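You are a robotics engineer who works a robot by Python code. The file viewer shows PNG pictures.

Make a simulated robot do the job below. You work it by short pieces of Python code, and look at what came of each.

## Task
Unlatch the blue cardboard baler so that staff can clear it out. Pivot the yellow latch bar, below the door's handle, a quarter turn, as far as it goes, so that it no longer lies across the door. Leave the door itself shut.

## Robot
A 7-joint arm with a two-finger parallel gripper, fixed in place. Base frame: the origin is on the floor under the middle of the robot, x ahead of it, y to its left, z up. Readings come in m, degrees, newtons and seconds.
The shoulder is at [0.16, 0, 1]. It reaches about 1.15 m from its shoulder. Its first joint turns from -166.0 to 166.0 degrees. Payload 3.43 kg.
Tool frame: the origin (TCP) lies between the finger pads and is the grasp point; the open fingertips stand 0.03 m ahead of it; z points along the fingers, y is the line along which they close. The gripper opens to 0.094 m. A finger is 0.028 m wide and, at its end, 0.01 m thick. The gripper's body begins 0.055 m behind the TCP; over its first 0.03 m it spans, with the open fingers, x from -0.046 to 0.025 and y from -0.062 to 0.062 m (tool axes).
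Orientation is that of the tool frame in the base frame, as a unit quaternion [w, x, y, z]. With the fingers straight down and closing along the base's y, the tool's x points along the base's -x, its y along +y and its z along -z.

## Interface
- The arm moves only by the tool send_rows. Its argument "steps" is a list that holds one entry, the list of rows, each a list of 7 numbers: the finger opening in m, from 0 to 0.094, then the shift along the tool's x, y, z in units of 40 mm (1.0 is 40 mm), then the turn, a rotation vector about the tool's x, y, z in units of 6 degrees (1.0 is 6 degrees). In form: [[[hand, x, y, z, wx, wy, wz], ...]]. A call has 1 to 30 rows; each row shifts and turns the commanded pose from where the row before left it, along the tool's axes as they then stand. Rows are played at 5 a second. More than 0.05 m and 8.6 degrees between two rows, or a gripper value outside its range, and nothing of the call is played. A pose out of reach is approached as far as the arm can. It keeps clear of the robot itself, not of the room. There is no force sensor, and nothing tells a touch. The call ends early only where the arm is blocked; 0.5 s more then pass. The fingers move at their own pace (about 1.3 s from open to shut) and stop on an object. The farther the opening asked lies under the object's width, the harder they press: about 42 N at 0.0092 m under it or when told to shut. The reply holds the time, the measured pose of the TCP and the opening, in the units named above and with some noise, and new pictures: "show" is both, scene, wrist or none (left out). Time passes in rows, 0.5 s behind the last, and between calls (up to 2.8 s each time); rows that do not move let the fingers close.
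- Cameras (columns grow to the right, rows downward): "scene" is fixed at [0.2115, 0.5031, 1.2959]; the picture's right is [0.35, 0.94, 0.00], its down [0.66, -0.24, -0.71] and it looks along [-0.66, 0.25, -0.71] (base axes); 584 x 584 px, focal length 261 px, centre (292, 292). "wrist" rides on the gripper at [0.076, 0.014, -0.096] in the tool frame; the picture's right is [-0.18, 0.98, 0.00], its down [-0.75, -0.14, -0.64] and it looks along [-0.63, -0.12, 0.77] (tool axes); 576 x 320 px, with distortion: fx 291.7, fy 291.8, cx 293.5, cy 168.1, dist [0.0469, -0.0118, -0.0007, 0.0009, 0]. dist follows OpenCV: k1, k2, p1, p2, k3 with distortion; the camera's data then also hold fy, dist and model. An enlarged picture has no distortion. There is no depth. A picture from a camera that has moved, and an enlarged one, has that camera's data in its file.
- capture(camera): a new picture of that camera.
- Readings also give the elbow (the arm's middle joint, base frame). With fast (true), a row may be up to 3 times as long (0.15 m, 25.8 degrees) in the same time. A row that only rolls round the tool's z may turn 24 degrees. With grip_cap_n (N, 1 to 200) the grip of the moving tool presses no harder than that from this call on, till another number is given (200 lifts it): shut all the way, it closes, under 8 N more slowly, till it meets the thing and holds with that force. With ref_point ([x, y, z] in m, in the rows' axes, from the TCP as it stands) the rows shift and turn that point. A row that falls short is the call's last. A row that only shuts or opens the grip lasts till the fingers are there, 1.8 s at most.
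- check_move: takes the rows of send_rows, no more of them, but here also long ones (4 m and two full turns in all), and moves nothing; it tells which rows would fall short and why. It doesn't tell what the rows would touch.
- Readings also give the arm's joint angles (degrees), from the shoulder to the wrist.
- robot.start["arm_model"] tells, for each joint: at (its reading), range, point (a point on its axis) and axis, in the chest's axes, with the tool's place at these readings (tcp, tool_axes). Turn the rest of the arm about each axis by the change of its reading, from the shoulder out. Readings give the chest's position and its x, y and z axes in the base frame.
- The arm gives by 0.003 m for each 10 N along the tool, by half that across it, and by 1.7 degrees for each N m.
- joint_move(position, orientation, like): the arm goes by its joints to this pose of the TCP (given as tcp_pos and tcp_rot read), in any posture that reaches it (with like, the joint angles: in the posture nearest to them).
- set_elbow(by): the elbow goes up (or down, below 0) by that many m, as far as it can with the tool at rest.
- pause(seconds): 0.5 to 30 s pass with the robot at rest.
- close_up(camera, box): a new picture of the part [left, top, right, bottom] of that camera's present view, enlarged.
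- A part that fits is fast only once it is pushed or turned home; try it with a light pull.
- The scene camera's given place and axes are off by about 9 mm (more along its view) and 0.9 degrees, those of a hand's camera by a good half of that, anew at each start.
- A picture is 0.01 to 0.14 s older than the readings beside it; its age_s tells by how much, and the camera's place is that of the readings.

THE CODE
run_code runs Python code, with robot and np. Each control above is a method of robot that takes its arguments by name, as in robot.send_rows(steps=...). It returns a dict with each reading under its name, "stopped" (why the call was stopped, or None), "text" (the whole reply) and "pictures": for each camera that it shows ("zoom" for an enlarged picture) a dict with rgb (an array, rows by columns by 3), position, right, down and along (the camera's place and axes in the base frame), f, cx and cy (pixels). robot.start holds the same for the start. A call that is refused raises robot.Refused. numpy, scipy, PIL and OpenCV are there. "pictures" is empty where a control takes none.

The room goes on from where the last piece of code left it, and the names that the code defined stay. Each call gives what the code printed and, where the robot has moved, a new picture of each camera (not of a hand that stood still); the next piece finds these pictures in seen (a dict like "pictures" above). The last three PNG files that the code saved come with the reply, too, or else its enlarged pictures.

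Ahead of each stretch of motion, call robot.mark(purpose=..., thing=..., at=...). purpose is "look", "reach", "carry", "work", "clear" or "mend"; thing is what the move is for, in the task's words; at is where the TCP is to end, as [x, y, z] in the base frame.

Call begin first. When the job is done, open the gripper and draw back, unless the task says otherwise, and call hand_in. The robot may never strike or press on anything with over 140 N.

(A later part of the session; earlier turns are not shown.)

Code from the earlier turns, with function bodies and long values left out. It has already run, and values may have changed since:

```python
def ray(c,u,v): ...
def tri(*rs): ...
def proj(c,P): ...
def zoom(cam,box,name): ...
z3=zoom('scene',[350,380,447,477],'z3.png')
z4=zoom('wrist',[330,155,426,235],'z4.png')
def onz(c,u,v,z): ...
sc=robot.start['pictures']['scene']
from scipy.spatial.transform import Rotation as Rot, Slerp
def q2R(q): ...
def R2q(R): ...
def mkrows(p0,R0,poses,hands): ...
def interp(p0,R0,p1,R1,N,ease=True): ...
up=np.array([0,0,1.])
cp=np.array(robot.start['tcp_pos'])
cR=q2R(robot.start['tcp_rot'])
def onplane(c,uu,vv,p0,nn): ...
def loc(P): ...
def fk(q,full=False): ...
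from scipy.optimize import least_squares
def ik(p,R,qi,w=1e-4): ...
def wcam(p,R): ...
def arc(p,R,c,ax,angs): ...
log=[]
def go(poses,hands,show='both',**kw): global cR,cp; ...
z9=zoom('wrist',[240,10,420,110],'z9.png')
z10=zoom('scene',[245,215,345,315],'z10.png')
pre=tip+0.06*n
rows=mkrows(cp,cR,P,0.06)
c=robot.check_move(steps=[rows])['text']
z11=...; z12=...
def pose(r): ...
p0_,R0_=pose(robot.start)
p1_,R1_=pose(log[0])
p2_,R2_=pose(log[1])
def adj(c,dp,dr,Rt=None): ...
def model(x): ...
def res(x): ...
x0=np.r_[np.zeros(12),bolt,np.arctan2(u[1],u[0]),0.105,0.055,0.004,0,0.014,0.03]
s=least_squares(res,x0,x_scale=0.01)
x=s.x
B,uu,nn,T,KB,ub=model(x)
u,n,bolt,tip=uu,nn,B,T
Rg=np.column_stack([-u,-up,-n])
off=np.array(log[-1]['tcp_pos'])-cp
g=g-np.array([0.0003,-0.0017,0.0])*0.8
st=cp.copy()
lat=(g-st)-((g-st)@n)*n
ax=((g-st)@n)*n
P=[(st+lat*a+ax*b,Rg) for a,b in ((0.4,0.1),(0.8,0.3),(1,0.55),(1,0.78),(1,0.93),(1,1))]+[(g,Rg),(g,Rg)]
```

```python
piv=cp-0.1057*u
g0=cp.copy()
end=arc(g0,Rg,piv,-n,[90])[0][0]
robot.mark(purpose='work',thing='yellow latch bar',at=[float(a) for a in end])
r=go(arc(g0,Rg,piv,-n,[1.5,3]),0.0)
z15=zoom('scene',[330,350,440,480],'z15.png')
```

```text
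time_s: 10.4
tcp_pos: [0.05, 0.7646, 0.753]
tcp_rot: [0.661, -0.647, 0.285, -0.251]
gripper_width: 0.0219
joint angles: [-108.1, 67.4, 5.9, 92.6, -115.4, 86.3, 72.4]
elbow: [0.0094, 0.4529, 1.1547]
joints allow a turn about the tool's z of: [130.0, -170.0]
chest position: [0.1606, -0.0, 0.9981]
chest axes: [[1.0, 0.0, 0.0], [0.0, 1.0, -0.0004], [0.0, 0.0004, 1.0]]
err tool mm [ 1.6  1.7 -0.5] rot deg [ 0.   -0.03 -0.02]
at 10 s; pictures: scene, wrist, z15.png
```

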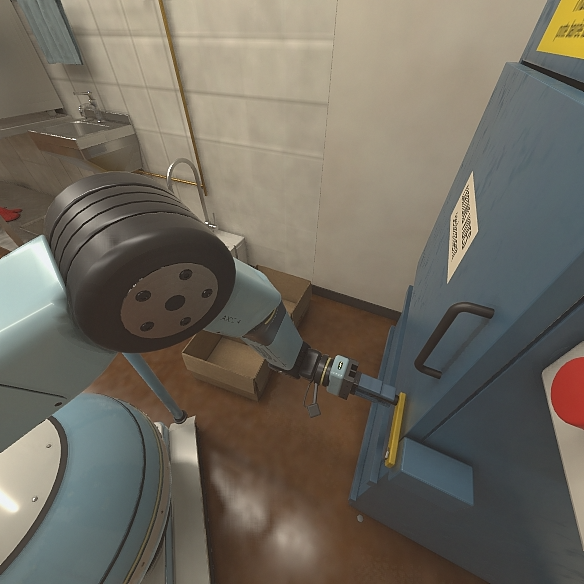

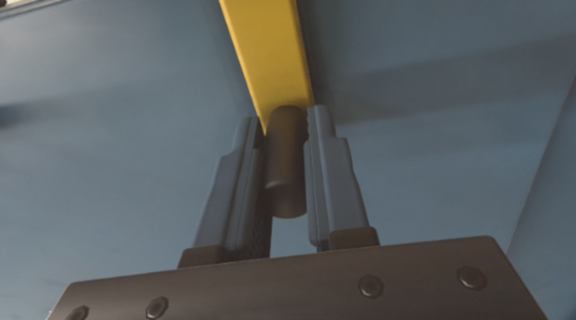

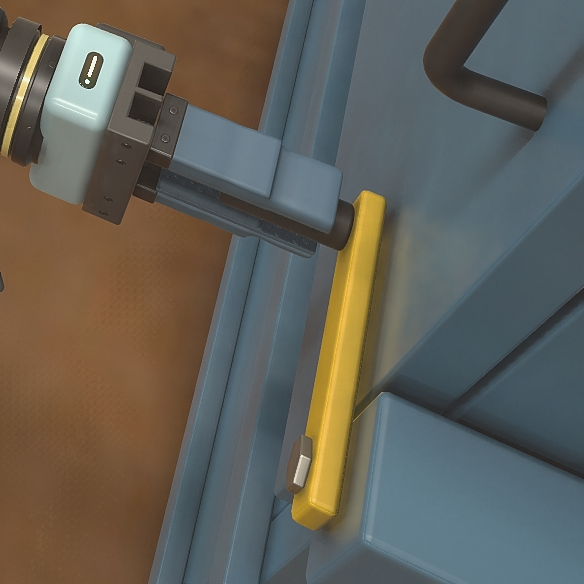

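```python
r=go(arc(g0,Rg,piv,-n,[4.5,6]),0.0)
z16=zoom('scene',[330,350,440,480],'z16.png')
```

```text
time_s: 11.0
tcp_pos: [0.0483, 0.7655, 0.7586]
tcp_rot: [0.668, -0.639, 0.301, -0.233]
gripper_width: 0.0219
joint angles: [-107.3, 66.9, 7.1, 93.0, -116.1, 86.9, 74.9]
elbow: [0.013, 0.4521, 1.1575]
joints allow a turn about the tool's z of: [120.0, -170.0]
chest position: [0.1606, -0.0, 0.9981]
chest axes: [[1.0, 0.0, 0.0], [0.0, 1.0, -0.0004], [0.0, 0.0004, 1.0]]
err tool mm [-0.6  1.8 -1.1] rot deg [ 0.08 -0.15 -0.01]
at 11 s; pictures: scene, wrist, z16.png
```

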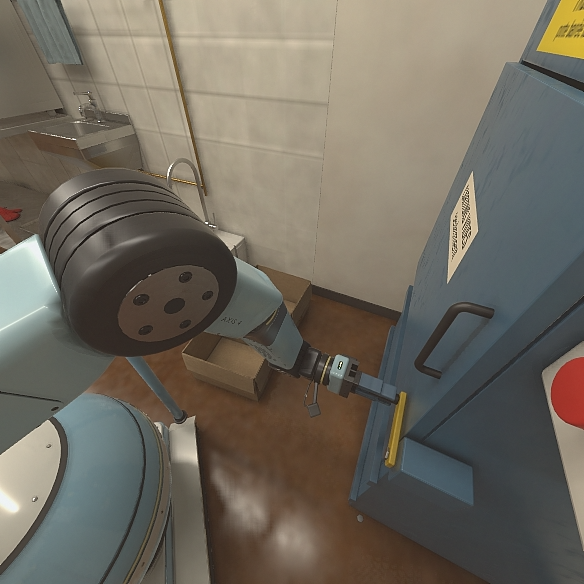

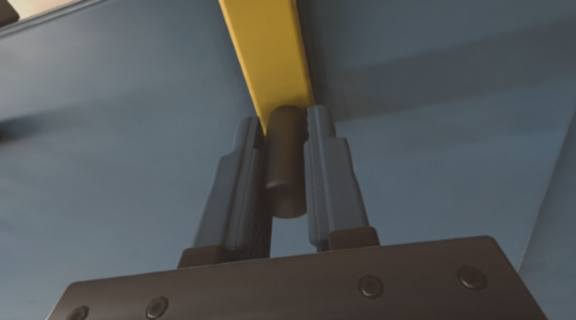

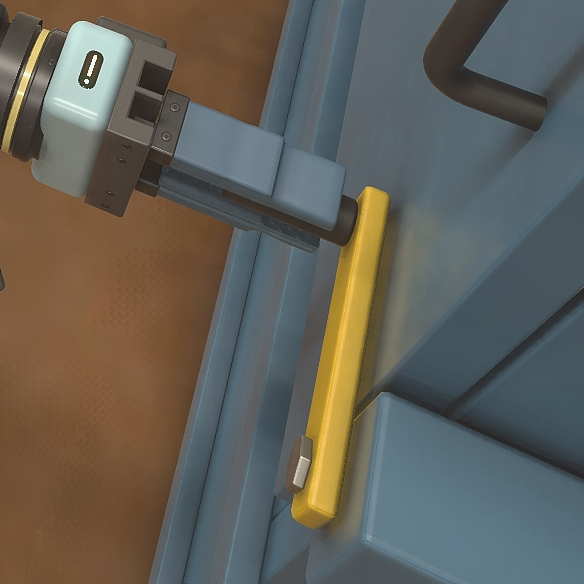

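```python
angs=[9,14,20,26,32,38,44,50,56,62,68,74,79,83,86,88]
A=arc(g0,Rg,piv,-n,angs)
c=robot.check_move(steps=[mkrows(cp,cR,A+arc(g0,Rg,piv,-n,[95]),0.0)])['text'];print(c)
if c.startswith('every'):
    r=go(A,0.0)
    z17=zoom('scene',[340,360,470,490],'z17.png')
```

```text
every row is in reach
time_s: 14.7
tcp_pos: [0.1189, 0.6947, 0.8562]
tcp_rot: [0.656, -0.281, 0.649, 0.263]
gripper_width: 0.0219
joint angles: [-93.2, 54.2, 19.2, 112.3, -123.4, 95.2, 157.6]
elbow: [0.1219, 0.4282, 1.2565]
joints allow a turn about the tool's z of: [30.0, -240.0]
chest position: [0.1606, -0.0004, 0.9981]
chest axes: [[1.0, 0.0, 0.0001], [0.0, 1.0, 0.0], [-0.0001, 0.0, 1.0]]
err tool mm [-1.4  2.2 -1.9] rot deg [0.14 0.04 0.44]
at 15 s; pictures: scene, wrist, z17.png
```

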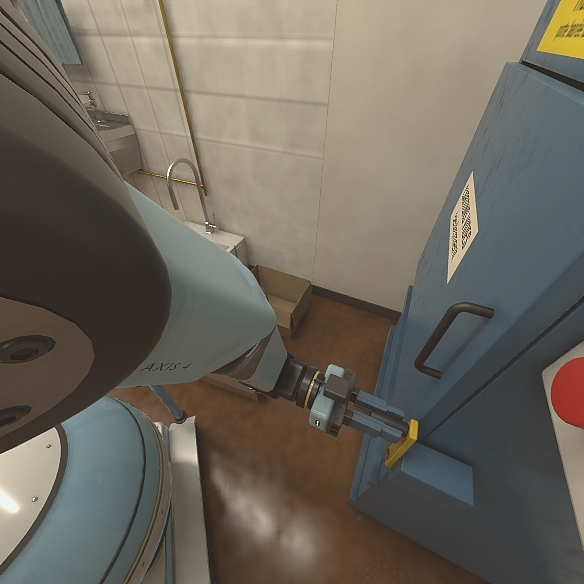

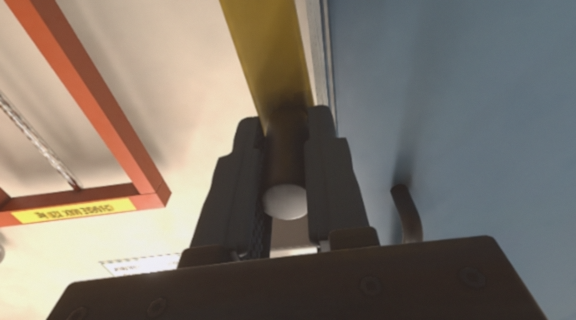

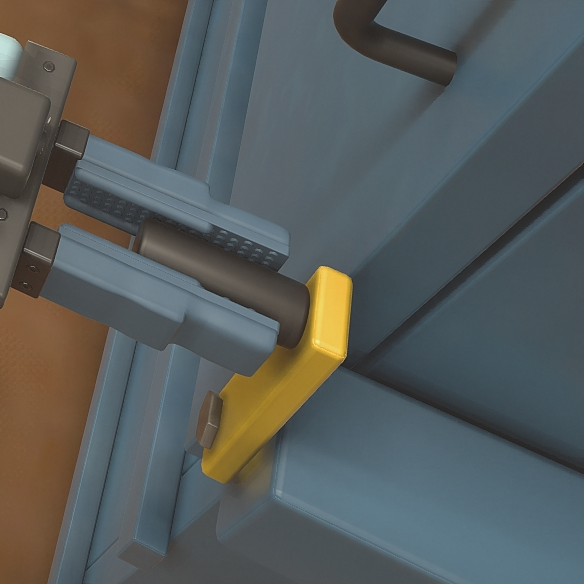

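```python
def bang(r):
    d=np.array(r['tcp_pos'])-piv; return np.degrees(np.arctan2(d[2],d@u))
print([round(bang(a),1) for a in log[2:]])
r=go(arc(g0,Rg,piv,-n,[90.5,93]),0.0);print(bang(r))
z18=zoom('scene',[340,360,470,490],'z18.png')
```

```text
[np.float64(0.5), np.float64(2.1), np.float64(5.1), np.float64(86.8)]
time_s: 15.4
tcp_pos: [0.1225, 0.6893, 0.8564]
tcp_rot: [0.647, -0.253, 0.658, 0.29]
gripper_width: 0.0219
joint angles: [-92.3, 54.3, 19.9, 113.2, -124.0, 96.2, 162.7]
elbow: [0.1293, 0.4274, 1.2539]
joints allow a turn about the tool's z of: [30.0, -250.0]
chest position: [0.1604, -0.0001, 0.9982]
chest axes: [[1.0, 0.0, 0.0002], [0.0, 1.0, -0.0003], [-0.0002, 0.0003, 1.0]]
err tool mm [-1.3  5.2 -3.3] rot deg [ 0.21 -0.34  0.11]
90.2315066010321
at 15 s; pictures: scene, wrist, z18.png
```

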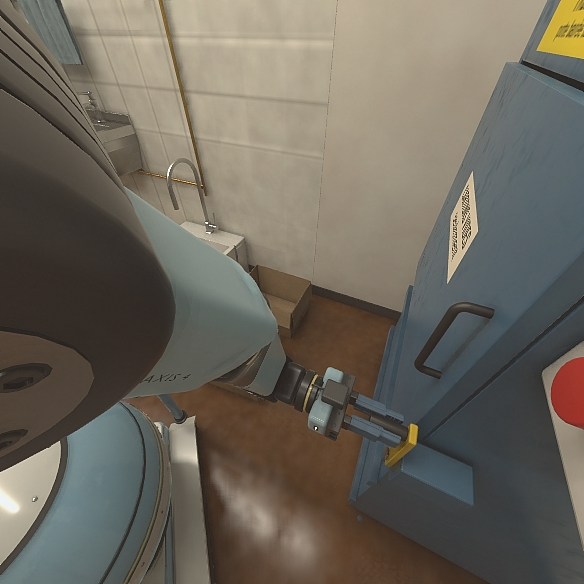

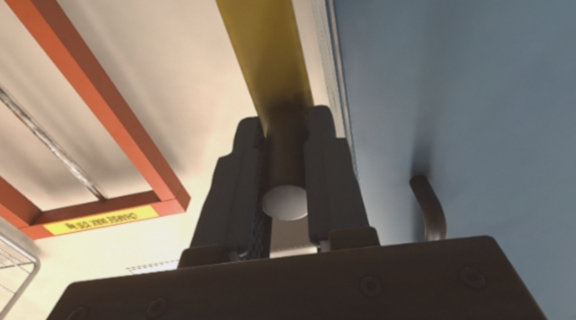

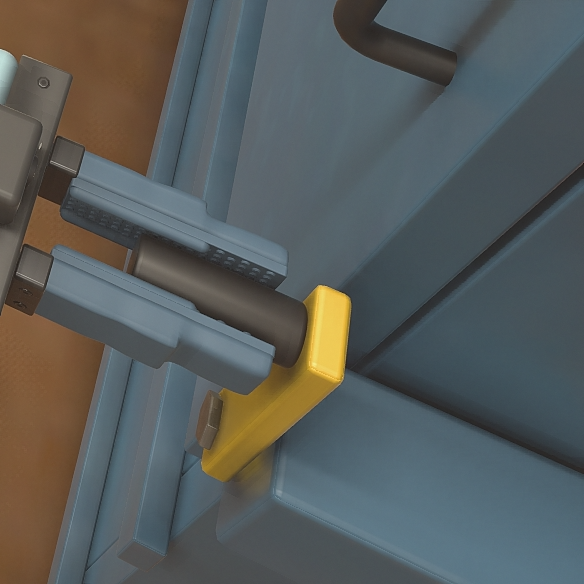

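```python
r=go(arc(g0,Rg,piv,-n,[94.5]),0.0);print(bang(r))
z19=zoom('scene',[340,360,470,490],'z19.png')
def ymask(z):
    a=z['rgb'].astype(float);m=(a[...,0]-a[...,2]>75)&(a[...,1]-a[...,2]>60);m[:,:190]=0
    ys,xs=np.nonzero(m);return ys.min(),xs.max(),round(xs.mean(),1),round(ys.mean(),1)
print(ymask(z17),ymask(z18),ymask(z19))
```

```text
time_s: 15.8
tcp_pos: [0.1225, 0.6892, 0.8562]
tcp_rot: [0.644, -0.245, 0.661, 0.297]
gripper_width: 0.0219
joint angles: [-92.1, 54.3, 20.1, 113.2, -124.2, 96.4, 163.9]
elbow: [0.1292, 0.4268, 1.2553]
joints allow a turn about the tool's z of: [20.0, -250.0]
chest position: [0.1602, 0.0002, 0.9982]
chest axes: [[1.0, 0.0, 0.0004], [0.0, 1.0, -0.0006], [-0.0004, 0.0006, 1.0]]
err tool mm [-1.   7.9 -3.3] rot deg [ 0.28 -0.37 -0.08]
90.26954741872056
(np.int64(266), np.int64(351), np.float64(284.5), np.float64(377.0)) (np.int64(286), np.int64(350), np.float64(287.2), np.float64(386.3)) (np.int64(286), np.int64(350), np.float64(287.1), np.float64(386.3))
at 16 s; pictures: scene, wrist, z19.png
```

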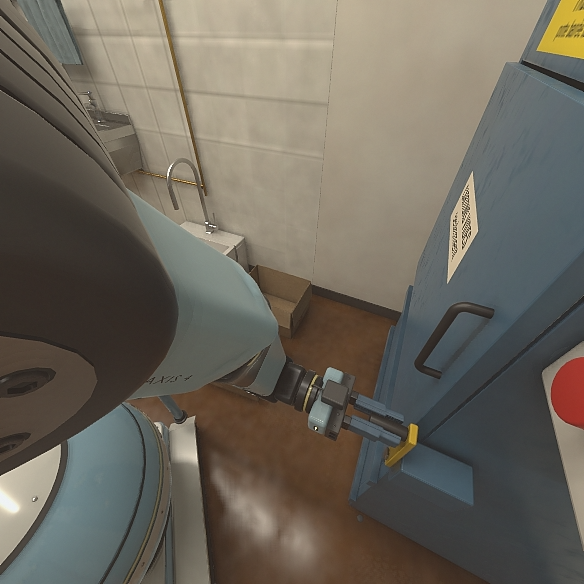

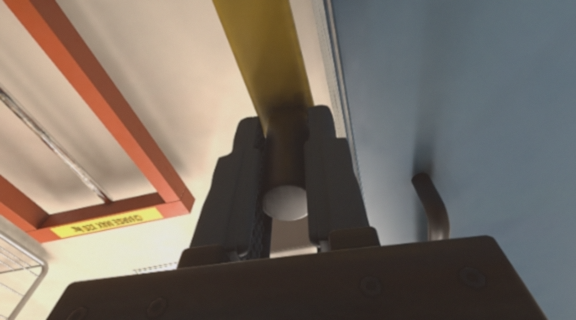

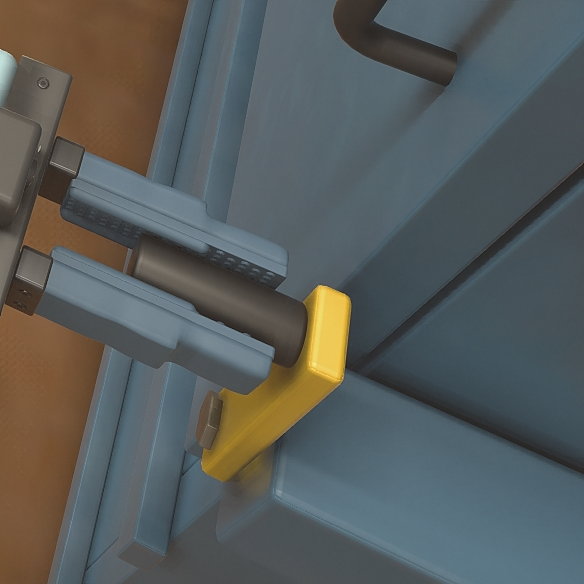

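```python
pe,Re=arc(g0,Rg,piv,-n,[91])[0]
pe=pe+0.0015*n
fin=pe+0.15*n+0.03*u
P=[(pe,Re),(pe,Re)]+[(pe+d*n+l*u,Re) for d,l in((0.008,0),(0.025,0),(0.05,0),(0.078,0.004),(0.105,0.012),(0.128,0.021),(0.143,0.027),(0.15,0.03))]
H=[0.0,0.06]+[0.06,0.07,0.08]+[0.094]*5
c=robot.check_move(steps=[mkrows(cp,cR,P,H)])['text'];print(c)
if c.startswith('every'):
    robot.mark(purpose='clear',thing='yellow latch bar',at=[float(a) for a in fin])
    r=go(P,H)
    z20=zoom('scene',[340,360,470,490],'z20.png');print(ymask(z19),ymask(z20))
    z21=zoom('scene',[384,40,584,240],'z21.png')
```

```text
every row is in reach
time_s: 18.8
tcp_pos: [-0.0004, 0.6033, 0.8542]
tcp_rot: [0.65, -0.267, 0.653, 0.281]
gripper_width: 0.0939
joint angles: [-104.9, 54.2, 22.8, 116.8, -110.6, 104.0, 164.6]
elbow: [0.0311, 0.4092, 1.2587]
joints allow a turn about the tool's z of: [10.0, -190.0]
chest position: [0.1607, -0.0003, 0.9981]
chest axes: [[1.0, 0.0, -0.0001], [0.0, 1.0, -0.0001], [0.0001, 0.0001, 1.0]]
err tool mm [ 0.7 -1.5  0.7] rot deg [-0.22 -0.21  0.14]
(np.int64(286), np.int64(350), np.float64(287.1), np.float64(386.3)) (np.int64(286), np.int64(350), np.float64(282.0), np.float64(385.2))
at 19 s; pictures: scene, wrist, z20.png, z21.png
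```

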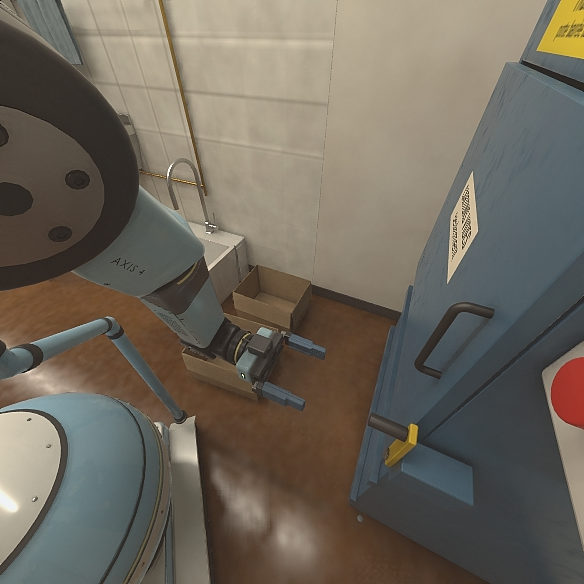

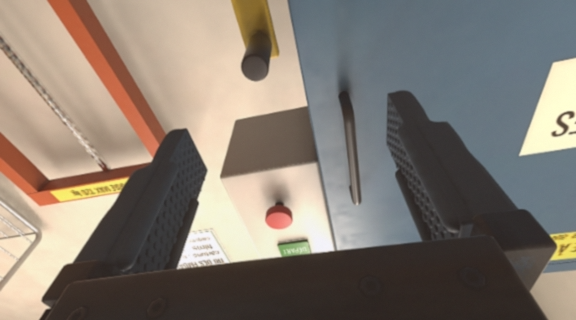

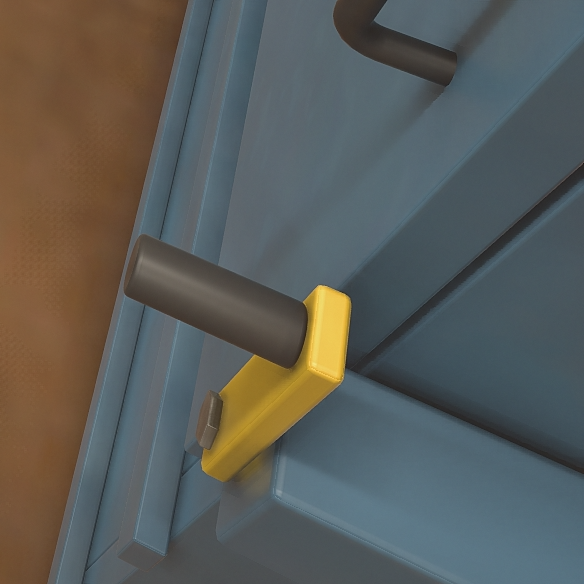

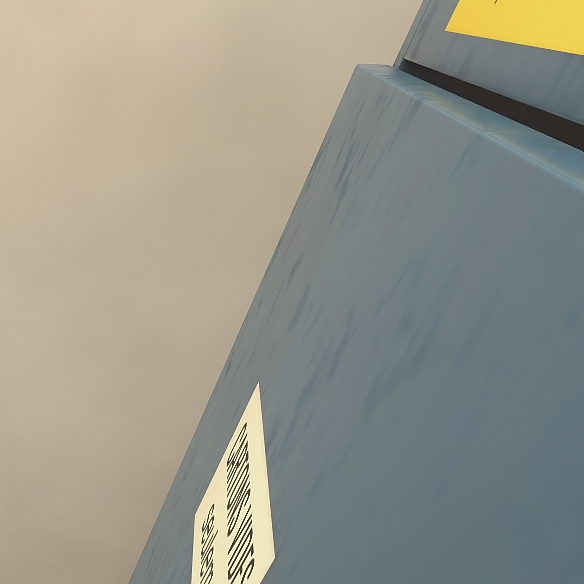

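Request:
hand_in()

```text
Handed in.
```

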